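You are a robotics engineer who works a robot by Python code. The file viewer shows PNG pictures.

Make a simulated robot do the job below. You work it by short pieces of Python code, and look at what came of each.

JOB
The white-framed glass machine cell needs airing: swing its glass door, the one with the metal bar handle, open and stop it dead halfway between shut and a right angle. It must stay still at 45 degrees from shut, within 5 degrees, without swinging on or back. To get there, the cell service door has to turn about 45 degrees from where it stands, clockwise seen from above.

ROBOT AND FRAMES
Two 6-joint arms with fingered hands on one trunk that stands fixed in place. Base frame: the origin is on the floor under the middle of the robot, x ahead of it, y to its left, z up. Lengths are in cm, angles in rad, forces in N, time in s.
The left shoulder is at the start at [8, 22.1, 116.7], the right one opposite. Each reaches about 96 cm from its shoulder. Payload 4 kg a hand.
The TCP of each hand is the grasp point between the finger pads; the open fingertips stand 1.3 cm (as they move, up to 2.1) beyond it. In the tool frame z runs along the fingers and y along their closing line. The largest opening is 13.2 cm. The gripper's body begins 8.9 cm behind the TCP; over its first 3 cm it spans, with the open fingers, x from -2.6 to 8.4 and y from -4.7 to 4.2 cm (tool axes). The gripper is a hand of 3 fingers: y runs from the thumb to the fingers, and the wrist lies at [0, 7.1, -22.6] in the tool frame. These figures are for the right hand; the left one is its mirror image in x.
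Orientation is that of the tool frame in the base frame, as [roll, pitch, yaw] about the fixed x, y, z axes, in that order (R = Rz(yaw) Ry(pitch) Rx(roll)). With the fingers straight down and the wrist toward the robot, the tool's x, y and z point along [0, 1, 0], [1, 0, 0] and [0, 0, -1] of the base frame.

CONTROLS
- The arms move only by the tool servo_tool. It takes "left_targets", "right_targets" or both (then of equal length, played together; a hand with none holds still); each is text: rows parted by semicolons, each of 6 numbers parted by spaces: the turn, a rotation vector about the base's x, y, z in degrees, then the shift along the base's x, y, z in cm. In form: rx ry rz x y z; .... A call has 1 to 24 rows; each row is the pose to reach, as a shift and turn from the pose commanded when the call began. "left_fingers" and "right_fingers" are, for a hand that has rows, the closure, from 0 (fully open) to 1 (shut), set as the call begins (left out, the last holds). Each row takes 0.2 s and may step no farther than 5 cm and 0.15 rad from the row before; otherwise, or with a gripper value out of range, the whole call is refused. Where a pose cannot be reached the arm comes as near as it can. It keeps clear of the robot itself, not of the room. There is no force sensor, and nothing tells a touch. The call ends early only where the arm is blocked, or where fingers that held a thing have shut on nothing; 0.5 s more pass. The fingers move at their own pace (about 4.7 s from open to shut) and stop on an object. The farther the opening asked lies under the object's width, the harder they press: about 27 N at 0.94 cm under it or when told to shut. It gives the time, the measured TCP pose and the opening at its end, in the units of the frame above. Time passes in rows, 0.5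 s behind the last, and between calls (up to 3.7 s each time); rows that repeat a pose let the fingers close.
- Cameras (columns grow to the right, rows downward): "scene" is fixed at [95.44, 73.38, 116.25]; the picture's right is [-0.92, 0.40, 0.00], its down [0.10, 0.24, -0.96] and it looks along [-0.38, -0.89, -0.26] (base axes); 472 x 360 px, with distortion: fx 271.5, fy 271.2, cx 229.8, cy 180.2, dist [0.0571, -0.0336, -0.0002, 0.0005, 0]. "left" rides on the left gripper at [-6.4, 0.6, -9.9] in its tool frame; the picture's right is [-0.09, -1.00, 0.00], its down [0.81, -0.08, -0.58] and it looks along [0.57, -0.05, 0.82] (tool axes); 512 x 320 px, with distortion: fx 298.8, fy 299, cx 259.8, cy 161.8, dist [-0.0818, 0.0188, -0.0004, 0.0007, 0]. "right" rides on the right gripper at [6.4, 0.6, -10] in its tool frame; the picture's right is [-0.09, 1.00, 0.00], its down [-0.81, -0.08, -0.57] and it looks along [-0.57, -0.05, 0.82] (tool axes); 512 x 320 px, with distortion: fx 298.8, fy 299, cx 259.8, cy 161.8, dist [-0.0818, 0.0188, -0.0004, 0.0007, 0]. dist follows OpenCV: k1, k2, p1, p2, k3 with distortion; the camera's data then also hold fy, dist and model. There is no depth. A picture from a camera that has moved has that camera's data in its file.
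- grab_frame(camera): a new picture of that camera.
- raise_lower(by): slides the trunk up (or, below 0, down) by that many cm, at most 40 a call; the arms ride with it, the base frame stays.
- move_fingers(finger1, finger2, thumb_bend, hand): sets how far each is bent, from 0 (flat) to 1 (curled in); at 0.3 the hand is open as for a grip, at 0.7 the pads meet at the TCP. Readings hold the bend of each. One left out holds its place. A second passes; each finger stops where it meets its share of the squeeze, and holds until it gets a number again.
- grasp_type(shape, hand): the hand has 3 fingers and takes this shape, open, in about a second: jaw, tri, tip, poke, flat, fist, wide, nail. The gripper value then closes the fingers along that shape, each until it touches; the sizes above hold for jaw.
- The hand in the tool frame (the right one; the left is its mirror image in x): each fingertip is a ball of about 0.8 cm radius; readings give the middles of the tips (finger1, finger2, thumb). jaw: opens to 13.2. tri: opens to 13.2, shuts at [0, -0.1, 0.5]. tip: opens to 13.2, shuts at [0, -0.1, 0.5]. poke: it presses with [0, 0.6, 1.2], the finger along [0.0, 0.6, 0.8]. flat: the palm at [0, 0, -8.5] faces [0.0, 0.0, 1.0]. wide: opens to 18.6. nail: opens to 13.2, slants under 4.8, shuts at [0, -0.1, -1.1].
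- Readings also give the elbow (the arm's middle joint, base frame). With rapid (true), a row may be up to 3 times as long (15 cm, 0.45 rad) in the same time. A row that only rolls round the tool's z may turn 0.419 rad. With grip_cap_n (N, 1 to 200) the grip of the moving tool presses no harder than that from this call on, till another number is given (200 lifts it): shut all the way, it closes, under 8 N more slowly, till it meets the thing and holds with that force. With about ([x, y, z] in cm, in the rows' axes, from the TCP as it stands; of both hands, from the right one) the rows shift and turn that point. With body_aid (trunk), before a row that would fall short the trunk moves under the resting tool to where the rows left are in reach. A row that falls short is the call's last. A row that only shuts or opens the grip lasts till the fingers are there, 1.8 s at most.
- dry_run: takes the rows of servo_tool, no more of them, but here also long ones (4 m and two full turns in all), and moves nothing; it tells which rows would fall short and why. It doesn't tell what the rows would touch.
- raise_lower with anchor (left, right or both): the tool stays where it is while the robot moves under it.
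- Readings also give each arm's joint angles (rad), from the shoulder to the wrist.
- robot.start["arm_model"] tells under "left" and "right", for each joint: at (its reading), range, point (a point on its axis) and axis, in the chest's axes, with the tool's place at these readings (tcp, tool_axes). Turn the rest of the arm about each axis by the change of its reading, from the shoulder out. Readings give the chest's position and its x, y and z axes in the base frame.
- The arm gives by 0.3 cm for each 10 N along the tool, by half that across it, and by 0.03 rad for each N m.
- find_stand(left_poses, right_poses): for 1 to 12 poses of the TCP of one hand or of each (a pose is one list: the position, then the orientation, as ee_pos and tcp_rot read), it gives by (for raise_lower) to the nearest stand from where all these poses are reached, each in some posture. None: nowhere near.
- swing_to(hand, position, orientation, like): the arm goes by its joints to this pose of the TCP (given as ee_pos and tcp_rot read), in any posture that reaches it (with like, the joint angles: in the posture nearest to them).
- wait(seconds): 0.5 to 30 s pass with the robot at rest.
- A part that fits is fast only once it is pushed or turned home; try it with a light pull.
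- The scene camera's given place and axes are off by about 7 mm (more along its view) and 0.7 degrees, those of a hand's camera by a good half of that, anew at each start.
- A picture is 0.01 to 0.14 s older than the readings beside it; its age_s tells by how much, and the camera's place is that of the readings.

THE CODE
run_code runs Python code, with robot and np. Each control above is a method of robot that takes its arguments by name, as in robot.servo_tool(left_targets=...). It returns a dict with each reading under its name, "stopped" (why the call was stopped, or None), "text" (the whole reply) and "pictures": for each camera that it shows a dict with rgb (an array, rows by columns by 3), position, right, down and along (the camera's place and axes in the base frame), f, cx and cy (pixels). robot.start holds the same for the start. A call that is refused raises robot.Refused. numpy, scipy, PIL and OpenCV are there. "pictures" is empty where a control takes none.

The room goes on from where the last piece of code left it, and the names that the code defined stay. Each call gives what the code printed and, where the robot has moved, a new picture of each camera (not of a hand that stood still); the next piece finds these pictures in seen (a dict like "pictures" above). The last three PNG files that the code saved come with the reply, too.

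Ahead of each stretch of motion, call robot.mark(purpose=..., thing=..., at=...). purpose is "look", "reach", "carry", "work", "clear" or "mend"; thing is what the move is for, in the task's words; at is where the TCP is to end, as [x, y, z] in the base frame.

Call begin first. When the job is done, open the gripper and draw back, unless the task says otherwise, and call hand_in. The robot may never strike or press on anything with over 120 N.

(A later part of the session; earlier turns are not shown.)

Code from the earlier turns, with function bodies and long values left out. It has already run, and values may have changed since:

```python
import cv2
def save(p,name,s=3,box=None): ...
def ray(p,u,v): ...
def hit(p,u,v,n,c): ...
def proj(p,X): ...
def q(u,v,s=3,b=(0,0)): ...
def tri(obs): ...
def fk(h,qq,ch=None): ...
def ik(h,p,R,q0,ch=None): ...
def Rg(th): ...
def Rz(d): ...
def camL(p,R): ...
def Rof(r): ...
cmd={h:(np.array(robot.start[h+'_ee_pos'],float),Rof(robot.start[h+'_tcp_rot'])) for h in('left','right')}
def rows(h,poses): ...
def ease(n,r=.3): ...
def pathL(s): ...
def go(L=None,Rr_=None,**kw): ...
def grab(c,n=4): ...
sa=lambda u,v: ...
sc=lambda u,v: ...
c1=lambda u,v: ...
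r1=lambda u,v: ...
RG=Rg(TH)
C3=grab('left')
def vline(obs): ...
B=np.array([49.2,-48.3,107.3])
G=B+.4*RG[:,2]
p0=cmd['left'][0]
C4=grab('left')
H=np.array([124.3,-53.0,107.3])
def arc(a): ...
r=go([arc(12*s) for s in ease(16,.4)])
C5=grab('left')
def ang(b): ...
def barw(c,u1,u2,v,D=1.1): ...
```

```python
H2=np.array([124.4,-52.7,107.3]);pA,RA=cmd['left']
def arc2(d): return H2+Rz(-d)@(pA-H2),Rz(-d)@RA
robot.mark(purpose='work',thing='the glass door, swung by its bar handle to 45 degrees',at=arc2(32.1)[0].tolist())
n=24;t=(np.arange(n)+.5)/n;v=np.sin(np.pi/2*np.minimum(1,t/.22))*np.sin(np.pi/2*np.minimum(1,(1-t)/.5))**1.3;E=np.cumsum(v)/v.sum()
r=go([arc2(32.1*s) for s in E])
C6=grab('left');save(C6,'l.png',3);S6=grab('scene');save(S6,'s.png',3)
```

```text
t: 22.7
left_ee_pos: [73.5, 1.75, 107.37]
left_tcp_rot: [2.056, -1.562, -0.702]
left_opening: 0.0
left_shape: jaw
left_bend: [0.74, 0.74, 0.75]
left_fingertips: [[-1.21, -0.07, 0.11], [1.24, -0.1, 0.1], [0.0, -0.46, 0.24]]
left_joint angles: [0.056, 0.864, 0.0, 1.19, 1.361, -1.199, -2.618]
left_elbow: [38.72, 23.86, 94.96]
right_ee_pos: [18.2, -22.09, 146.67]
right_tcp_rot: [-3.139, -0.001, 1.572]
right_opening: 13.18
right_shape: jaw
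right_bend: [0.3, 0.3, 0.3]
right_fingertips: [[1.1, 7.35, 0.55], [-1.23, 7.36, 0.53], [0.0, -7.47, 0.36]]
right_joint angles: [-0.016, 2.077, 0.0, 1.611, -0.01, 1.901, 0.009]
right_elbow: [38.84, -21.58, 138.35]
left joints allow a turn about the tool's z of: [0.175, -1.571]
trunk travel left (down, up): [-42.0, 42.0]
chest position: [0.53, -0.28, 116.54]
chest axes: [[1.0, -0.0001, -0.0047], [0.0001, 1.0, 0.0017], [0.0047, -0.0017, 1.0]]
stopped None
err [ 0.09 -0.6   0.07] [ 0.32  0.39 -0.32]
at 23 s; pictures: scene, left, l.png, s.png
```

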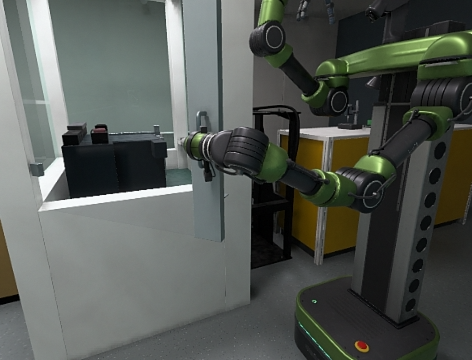

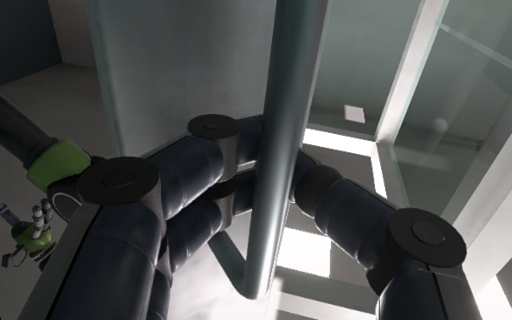

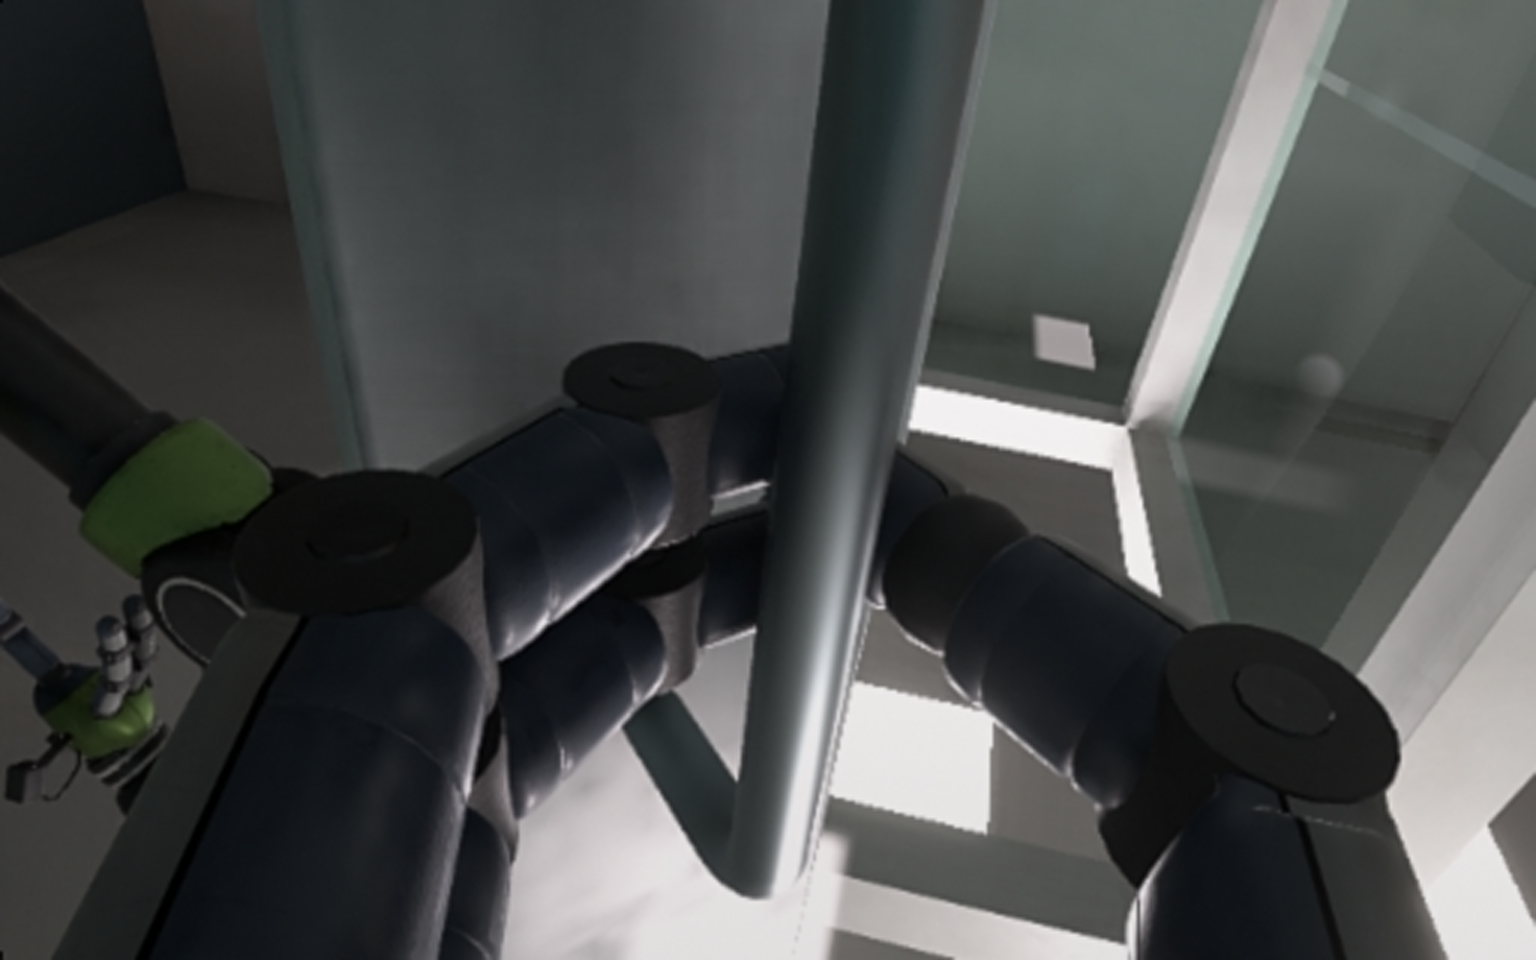

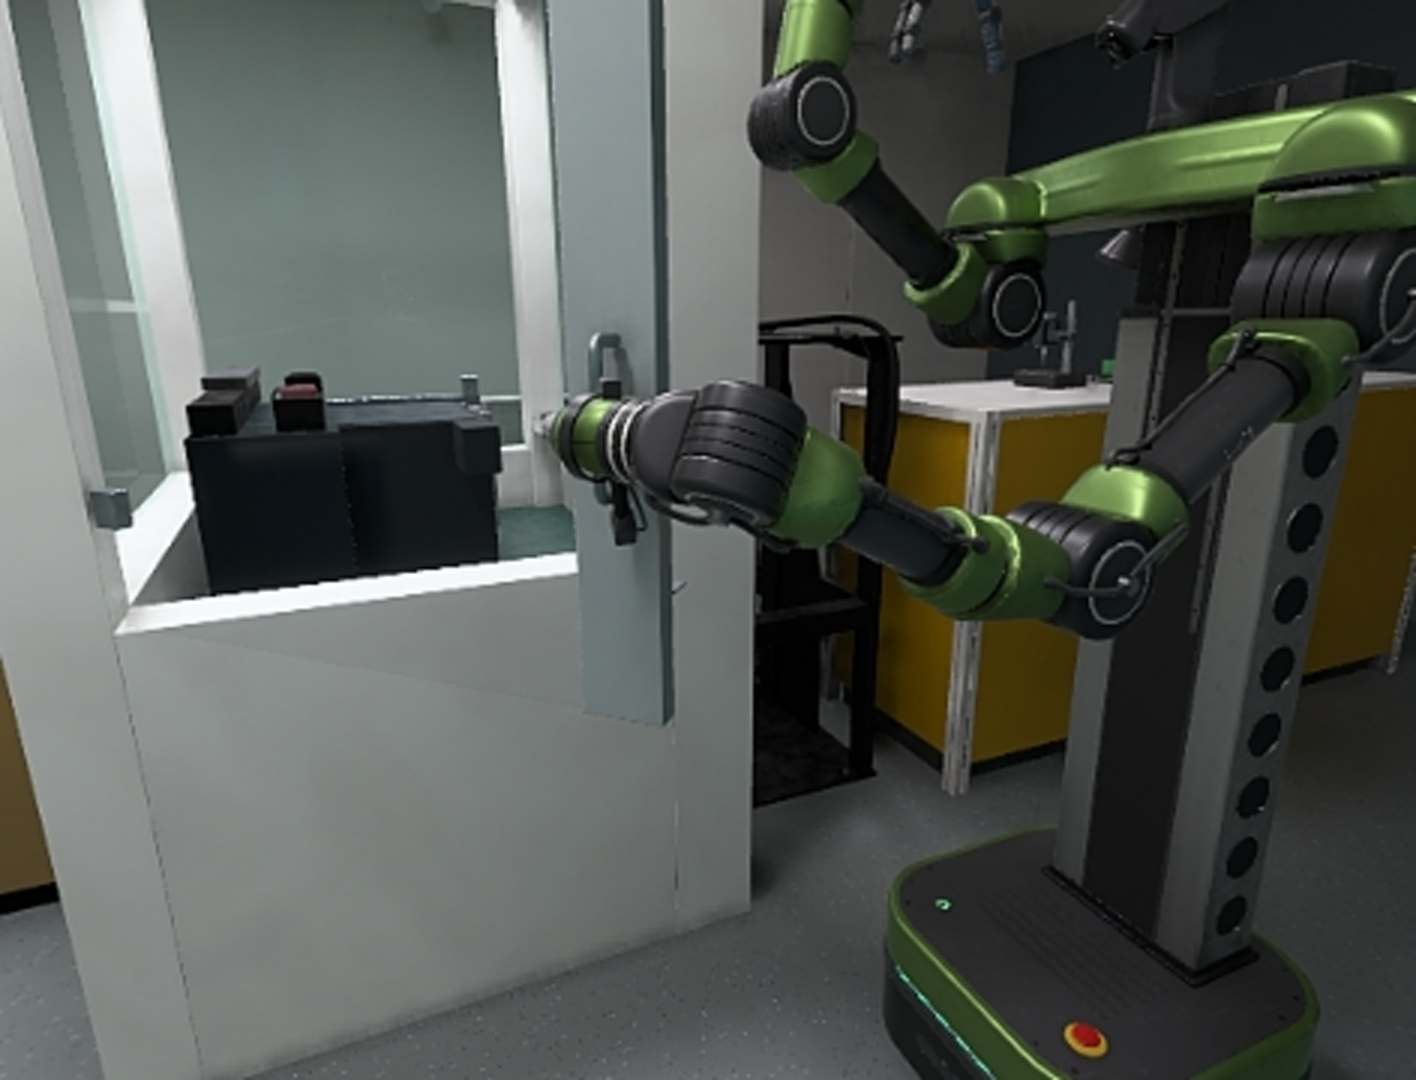

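```python
H=H2.copy()
b=hit(C6,*q(768,860),[0,0,1],114.15);print(b,ang(b))
b2,e=tri([(C6,*q(768,860)),(S6,*q(595,341))]);print(b2,e,ang(b2))
pc,Rc=cmd['left'];b[2]=107.3
print('bar in cmd tool',Rc.T@(b-pc),'in measured',Rc.T@(b-r['left_ee_pos']))
a=hit(S6,*q(666,726),[0,0,1],76.6);c=hit(S6,*q(584,711),[0,0,1],76.6);d=hit(S6,*q(200,640),[0,0,1],76.6);print(a,c,d,np.degrees(np.arctan2(*(a-d)[[1,0]])))
for dv in ([1,4.4,0],[0,9,0],[-3,13,0]):
    print(ik('left',pc+dv,Rc,r['left_joint angles']))
```

```text
[ 74.21   3.29 114.15] (np.float64(44.77578526321763), np.float64(75.1902423386736))
[ 74.19   3.13 114.39] [array([-0.1, -0. ]), array([-0.,  0.])] (np.float64(44.68771008780356), np.float64(75.08745879725427))
bar in cmd tool [ 0.   -0.58 -1.09] in measured [-0.07 -0.37 -1.65]
[68.2   3.89 76.6 ] [74.87 -2.56 76.6 ] [113.83 -41.14  76.6 ] 135.38388745269216
(array([ 0.13,  0.91,  0.  ,  1.08,  1.42, -1.24, -2.7 ]), np.float64(3.1224659873893326e-14))
(array([ 0.2 ,  0.9 ,  0.  ,  1.09,  1.45, -1.31, -2.7 ]), np.float64(4.201896732809899e-14))
(array([ 0.27,  0.84,  0.  ,  1.21,  1.47, -1.38, -2.64]), np.float64(3.8169988186058956e-13))
at 23 s; pictures: none, as the robot has not moved
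```

```python
end=pc+[-2,15,0]
robot.mark(purpose='clear',thing="the glass door's metal bar handle",at=end.tolist())
r=go([(pc+Rc@[0,-.35*s,0],Rc) for s in ease(7)],left_fingers=1-3.6/13.2)
C7=grab('left');save(C7,'l.png',3)
```

```text
t: 26.1
left_ee_pos: [73.73, 2.22, 107.51]
left_tcp_rot: [1.558, -1.561, -0.199]
left_opening: 3.8
left_shape: jaw
left_bend: [0.59, 0.59, 0.59]
left_fingertips: [[-1.21, 2.54, 0.5], [1.22, 2.64, 0.5], [0.06, -2.79, 0.44]]
left_joint angles: [0.059, 0.873, 0.0, 1.173, 1.363, -1.196, -2.627]
left_elbow: [38.87, 23.93, 95.5]
right_ee_pos: [17.97, -21.76, 146.74]
right_tcp_rot: [-3.139, 0.001, 1.572]
right_opening: 13.18
right_shape: jaw
right_bend: [0.3, 0.3, 0.3]
right_fingertips: [[1.1, 7.35, 0.55], [-1.23, 7.36, 0.53], [0.0, -7.47, 0.36]]
right_joint angles: [-0.016, 2.075, 0.0, 1.609, -0.01, 1.902, 0.009]
right_elbow: [38.94, -21.43, 137.94]
left joints allow a turn about the tool's z of: [0.175, -1.745]
trunk travel left (down, up): [-42.0, 42.0]
chest position: [0.4, -0.06, 116.74]
chest axes: [[1.0, 0.0, -0.0033], [0.0, 1.0, 0.0], [0.0033, 0.0, 1.0]]
stopped None
err [-0.02 -0.05  0.21] [ 0.11  0.55 -0.04]
at 26 s; pictures: scene, left, l.png
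```

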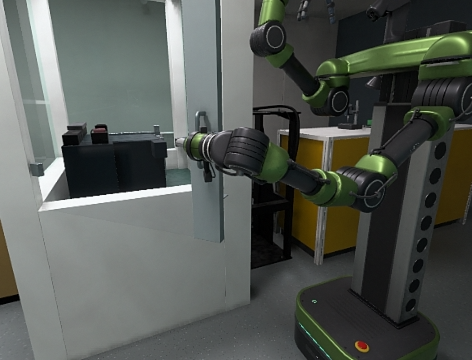

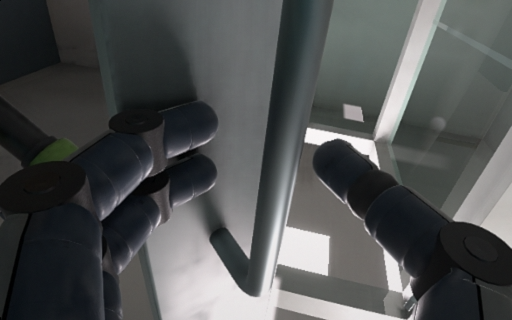

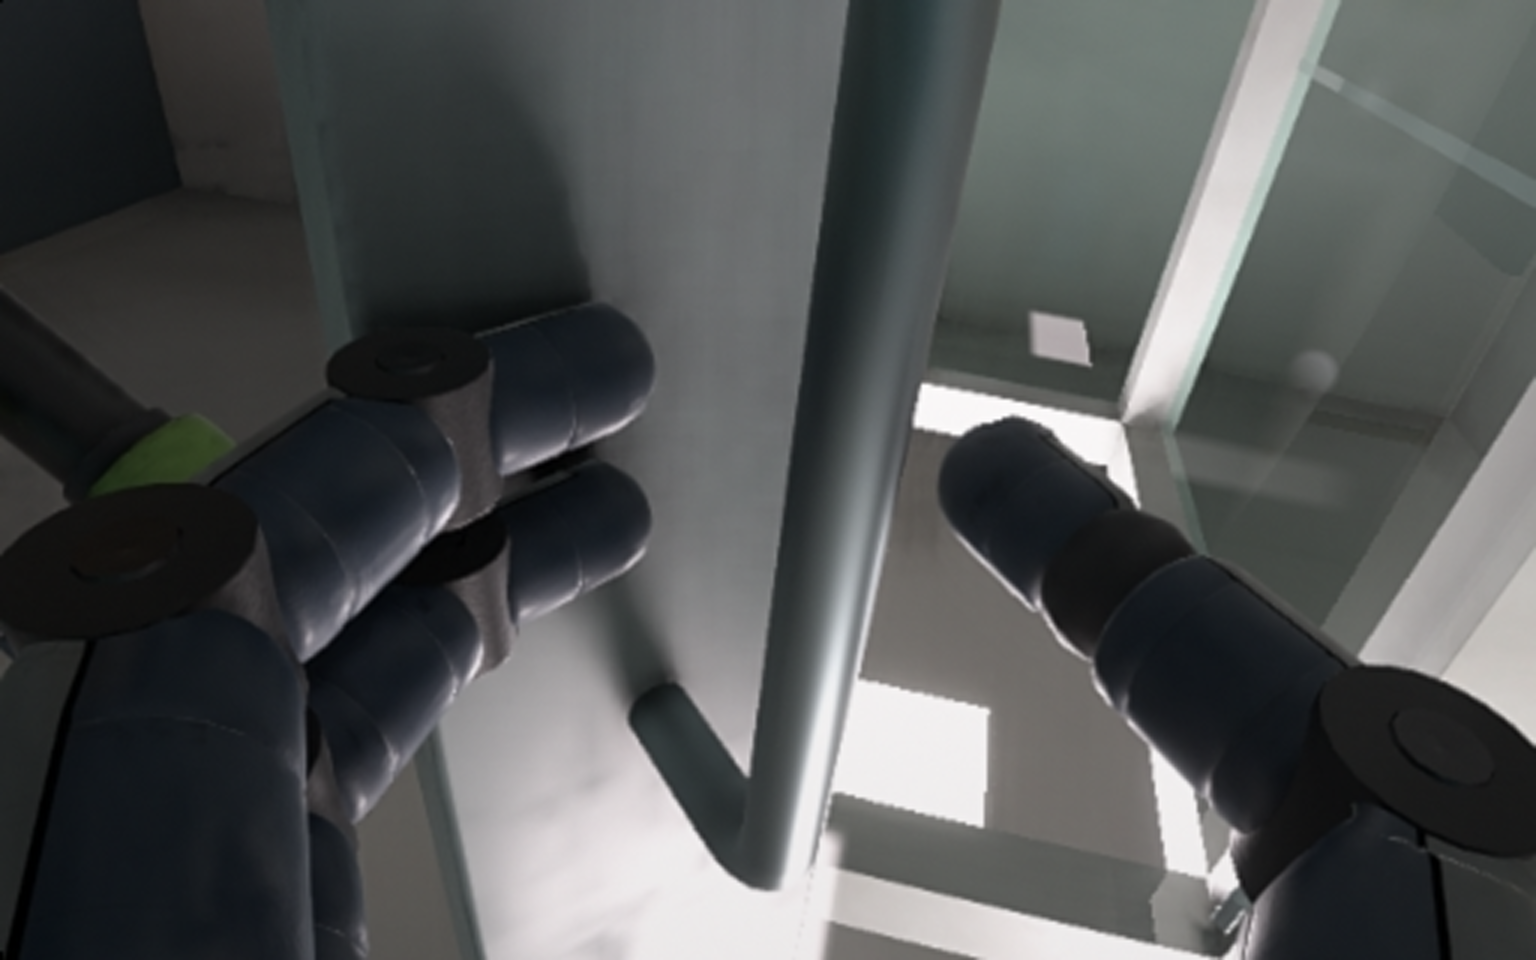

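```python
b=hit(C7,*q(778,854),[0,0,1],114.25);print(b,ang(b))
p0=cmd['left'][0];p1=p0+Rc@[0,-.5,-6]
end=p0+[-3,19,0]
robot.mark(purpose='clear',thing="the glass door's metal bar handle",at=end.tolist())
r=go([(p0+(p1-p0)*s,Rc) for s in ease(6)])
assert r['stopped'] is None
r=go([(p1+(end-p1)*s,Rz(12*s)@Rc) for s in ease(12)],left_fingers=0)
C8=grab('left');S8=grab('scene',6);save(C8,'l.png',3);save(S8,'s.png',3)
```

```text
[ 74.53   3.58 114.25] (np.float64(45.10653188359961), np.float64(75.19493171047918))
t: 27.9
left_ee_pos: [75.38, 8.09, 107.32]
left_tcp_rot: [1.558, -1.561, -0.199]
left_opening: 3.8
left_shape: jaw
left_bend: [0.59, 0.59, 0.59]
left_fingertips: [[-1.21, 2.54, 0.5], [1.22, 2.64, 0.5], [0.06, -2.79, 0.44]]
left_joint angles: [0.145, 0.944, 0.0, 1.028, 1.431, -1.26, -2.716]
left_elbow: [40.1, 26.87, 97.49]
right_ee_pos: [17.97, -21.74, 146.74]
right_tcp_rot: [-3.139, 0.001, 1.572]
right_opening: 13.18
right_shape: jaw
right_bend: [0.3, 0.3, 0.3]
right_fingertips: [[1.1, 7.35, 0.55], [-1.23, 7.36, 0.53], [0.0, -7.47, 0.36]]
right_joint angles: [-0.016, 2.075, 0.0, 1.609, -0.01, 1.902, 0.009]
right_elbow: [38.94, -21.43, 137.94]
left joints allow a turn about the tool's z of: [0.175, -1.396]
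trunk travel left (down, up): [-42.0, 42.0]
chest position: [0.41, -0.04, 116.74]
chest axes: [[1.0, 0.0, -0.0033], [0.0, 1.0, -0.0002], [0.0033, 0.0002, 1.0]]
stopped None
err [-0.12  0.06  0.02] [ 0.11  0.55 -0.04]
t: 30.7
left_ee_pos: [70.78, 21.36, 107.35]
left_tcp_rot: [0.19, -1.568, 1.371]
left_opening: 13.04
left_shape: jaw
left_bend: [0.3, 0.3, 0.31]
left_fingertips: [[-1.19, 7.42, 0.52], [1.21, 7.23, 0.49], [0.03, -7.53, 0.37]]
left_joint angles: [0.375, 0.768, 0.0, 1.372, 1.398, -1.306, -2.55]
left_elbow: [34.79, 32.72, 92.3]
right_ee_pos: [17.96, -21.84, 146.75]
right_tcp_rot: [-3.139, 0.001, 1.572]
right_opening: 13.18
right_shape: jaw
right_bend: [0.3, 0.3, 0.3]
right_fingertips: [[1.1, 7.35, 0.55], [-1.23, 7.36, 0.53], [0.0, -7.47, 0.36]]
right_joint angles: [-0.016, 2.073, 0.0, 1.609, -0.01, 1.902, 0.009]
right_elbow: [38.94, -21.43, 137.94]
left joints allow a turn about the tool's z of: [0.349, -1.222]
trunk travel left (down, up): [-42.0, 42.0]
chest position: [0.37, 0.08, 116.69]
chest axes: [[1.0, 0.0, -0.0031], [0.0, 1.0, -0.0006], [0.0031, 0.0006, 1.0]]
stopped None
err [0.03 0.09 0.05] [-0.16  0.03 -0.46]
at 31 s; pictures: scene, left, l.png, s.png
```

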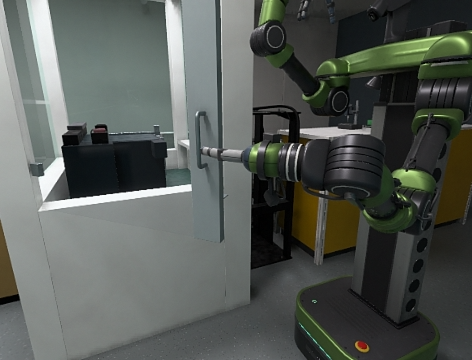

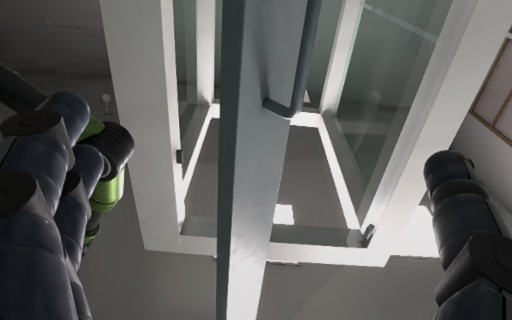

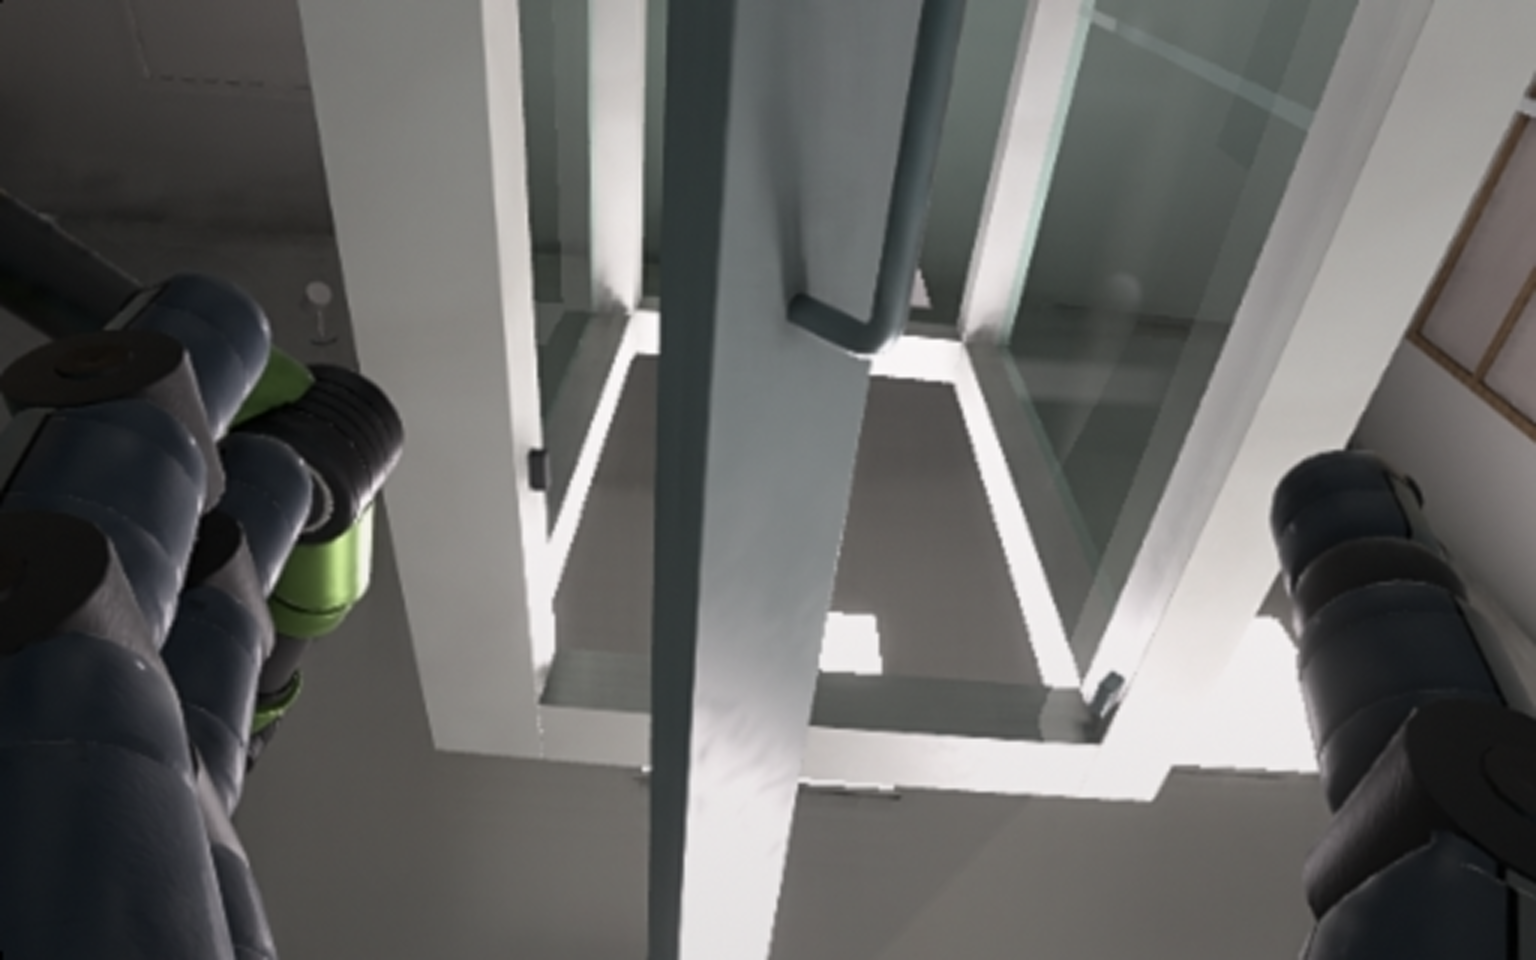

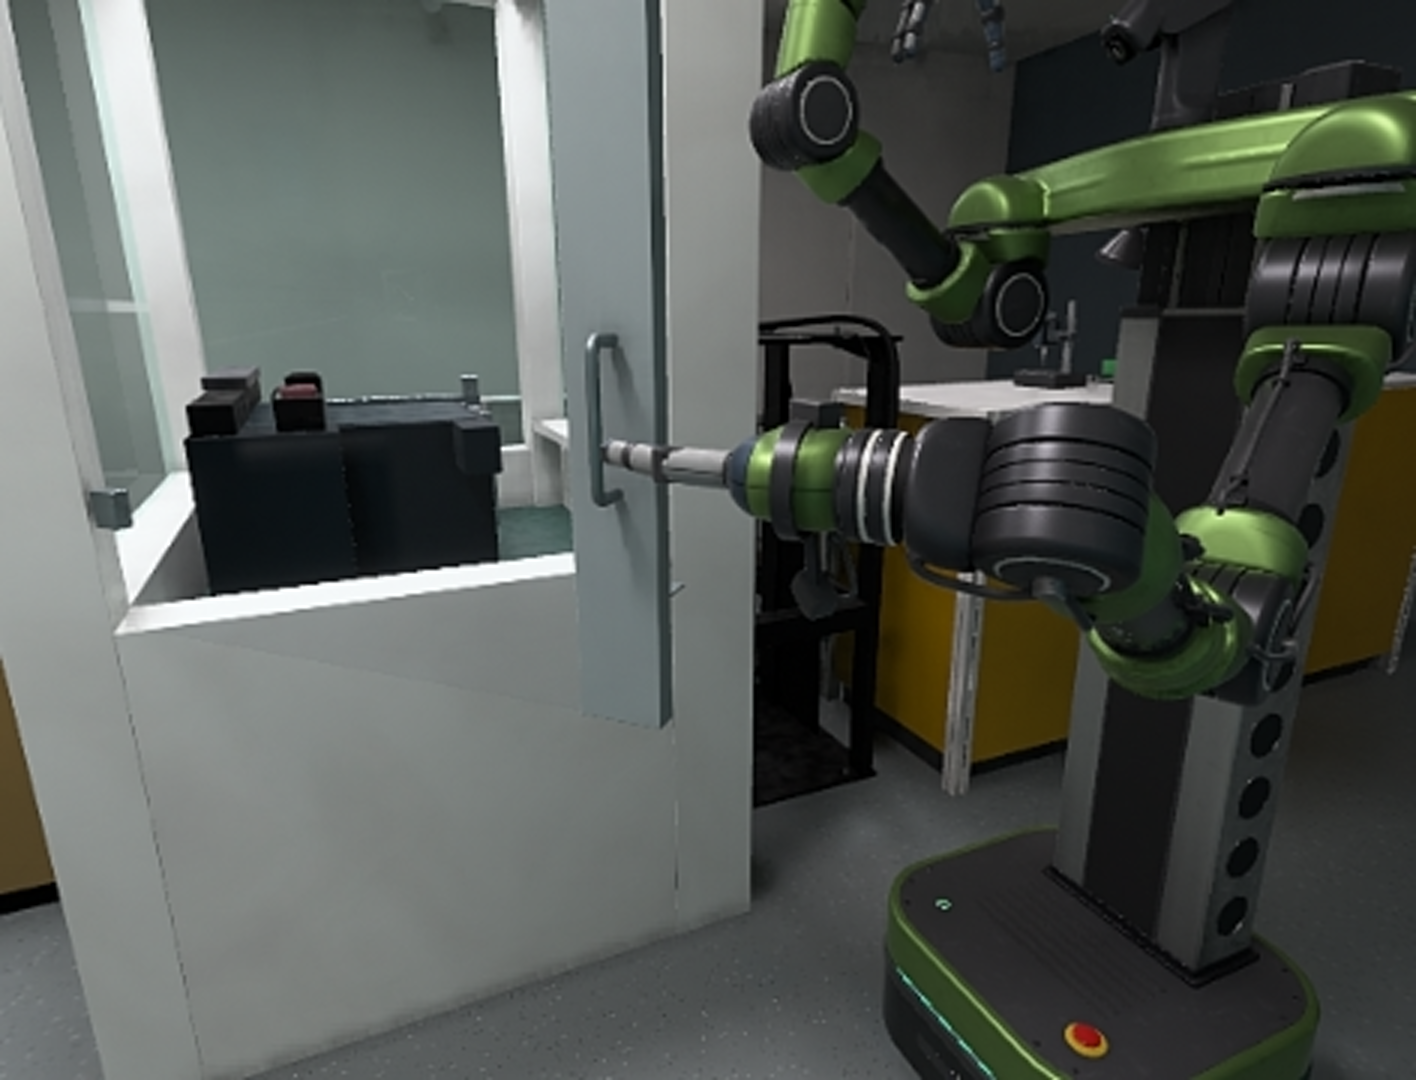

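```python
b,e=tri([(C8,*q(880,342)),(S8,*q(592,341))]);print(b,e,ang(b))
robot.wait(seconds=3)
C9=grab('left')
g=lambda c:cv2.cvtColor(c['rgb'],cv2.COLOR_RGB2GRAY)[60:130,245:300].astype(np.float32)
print(cv2.phaseCorrelate(g(C8),g(C9)),cv2.phaseCorrelate(g(C8),g(C8)),np.abs(g(C8)-g(C9)).mean())
```

```text
[ 74.56   3.25 114.35] [array([-0.6,  0.5]), array([-0.3,  0.2])] (np.float64(44.955978862104566), np.float64(74.93169045255783))
((0.03939522319630839, 0.022242111960231625), 0.9891605487576237) ((0.0, 0.0), 1.0) 0.7020779
at 34 s; pictures: scene
```

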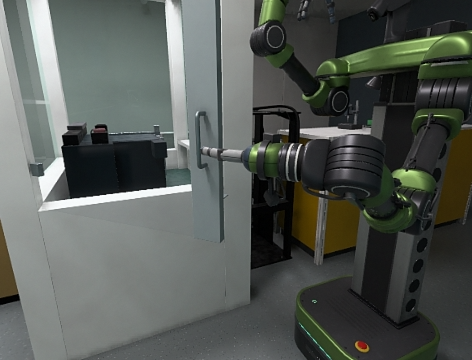

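Request:
hand_in()

```text
Handed in.
```

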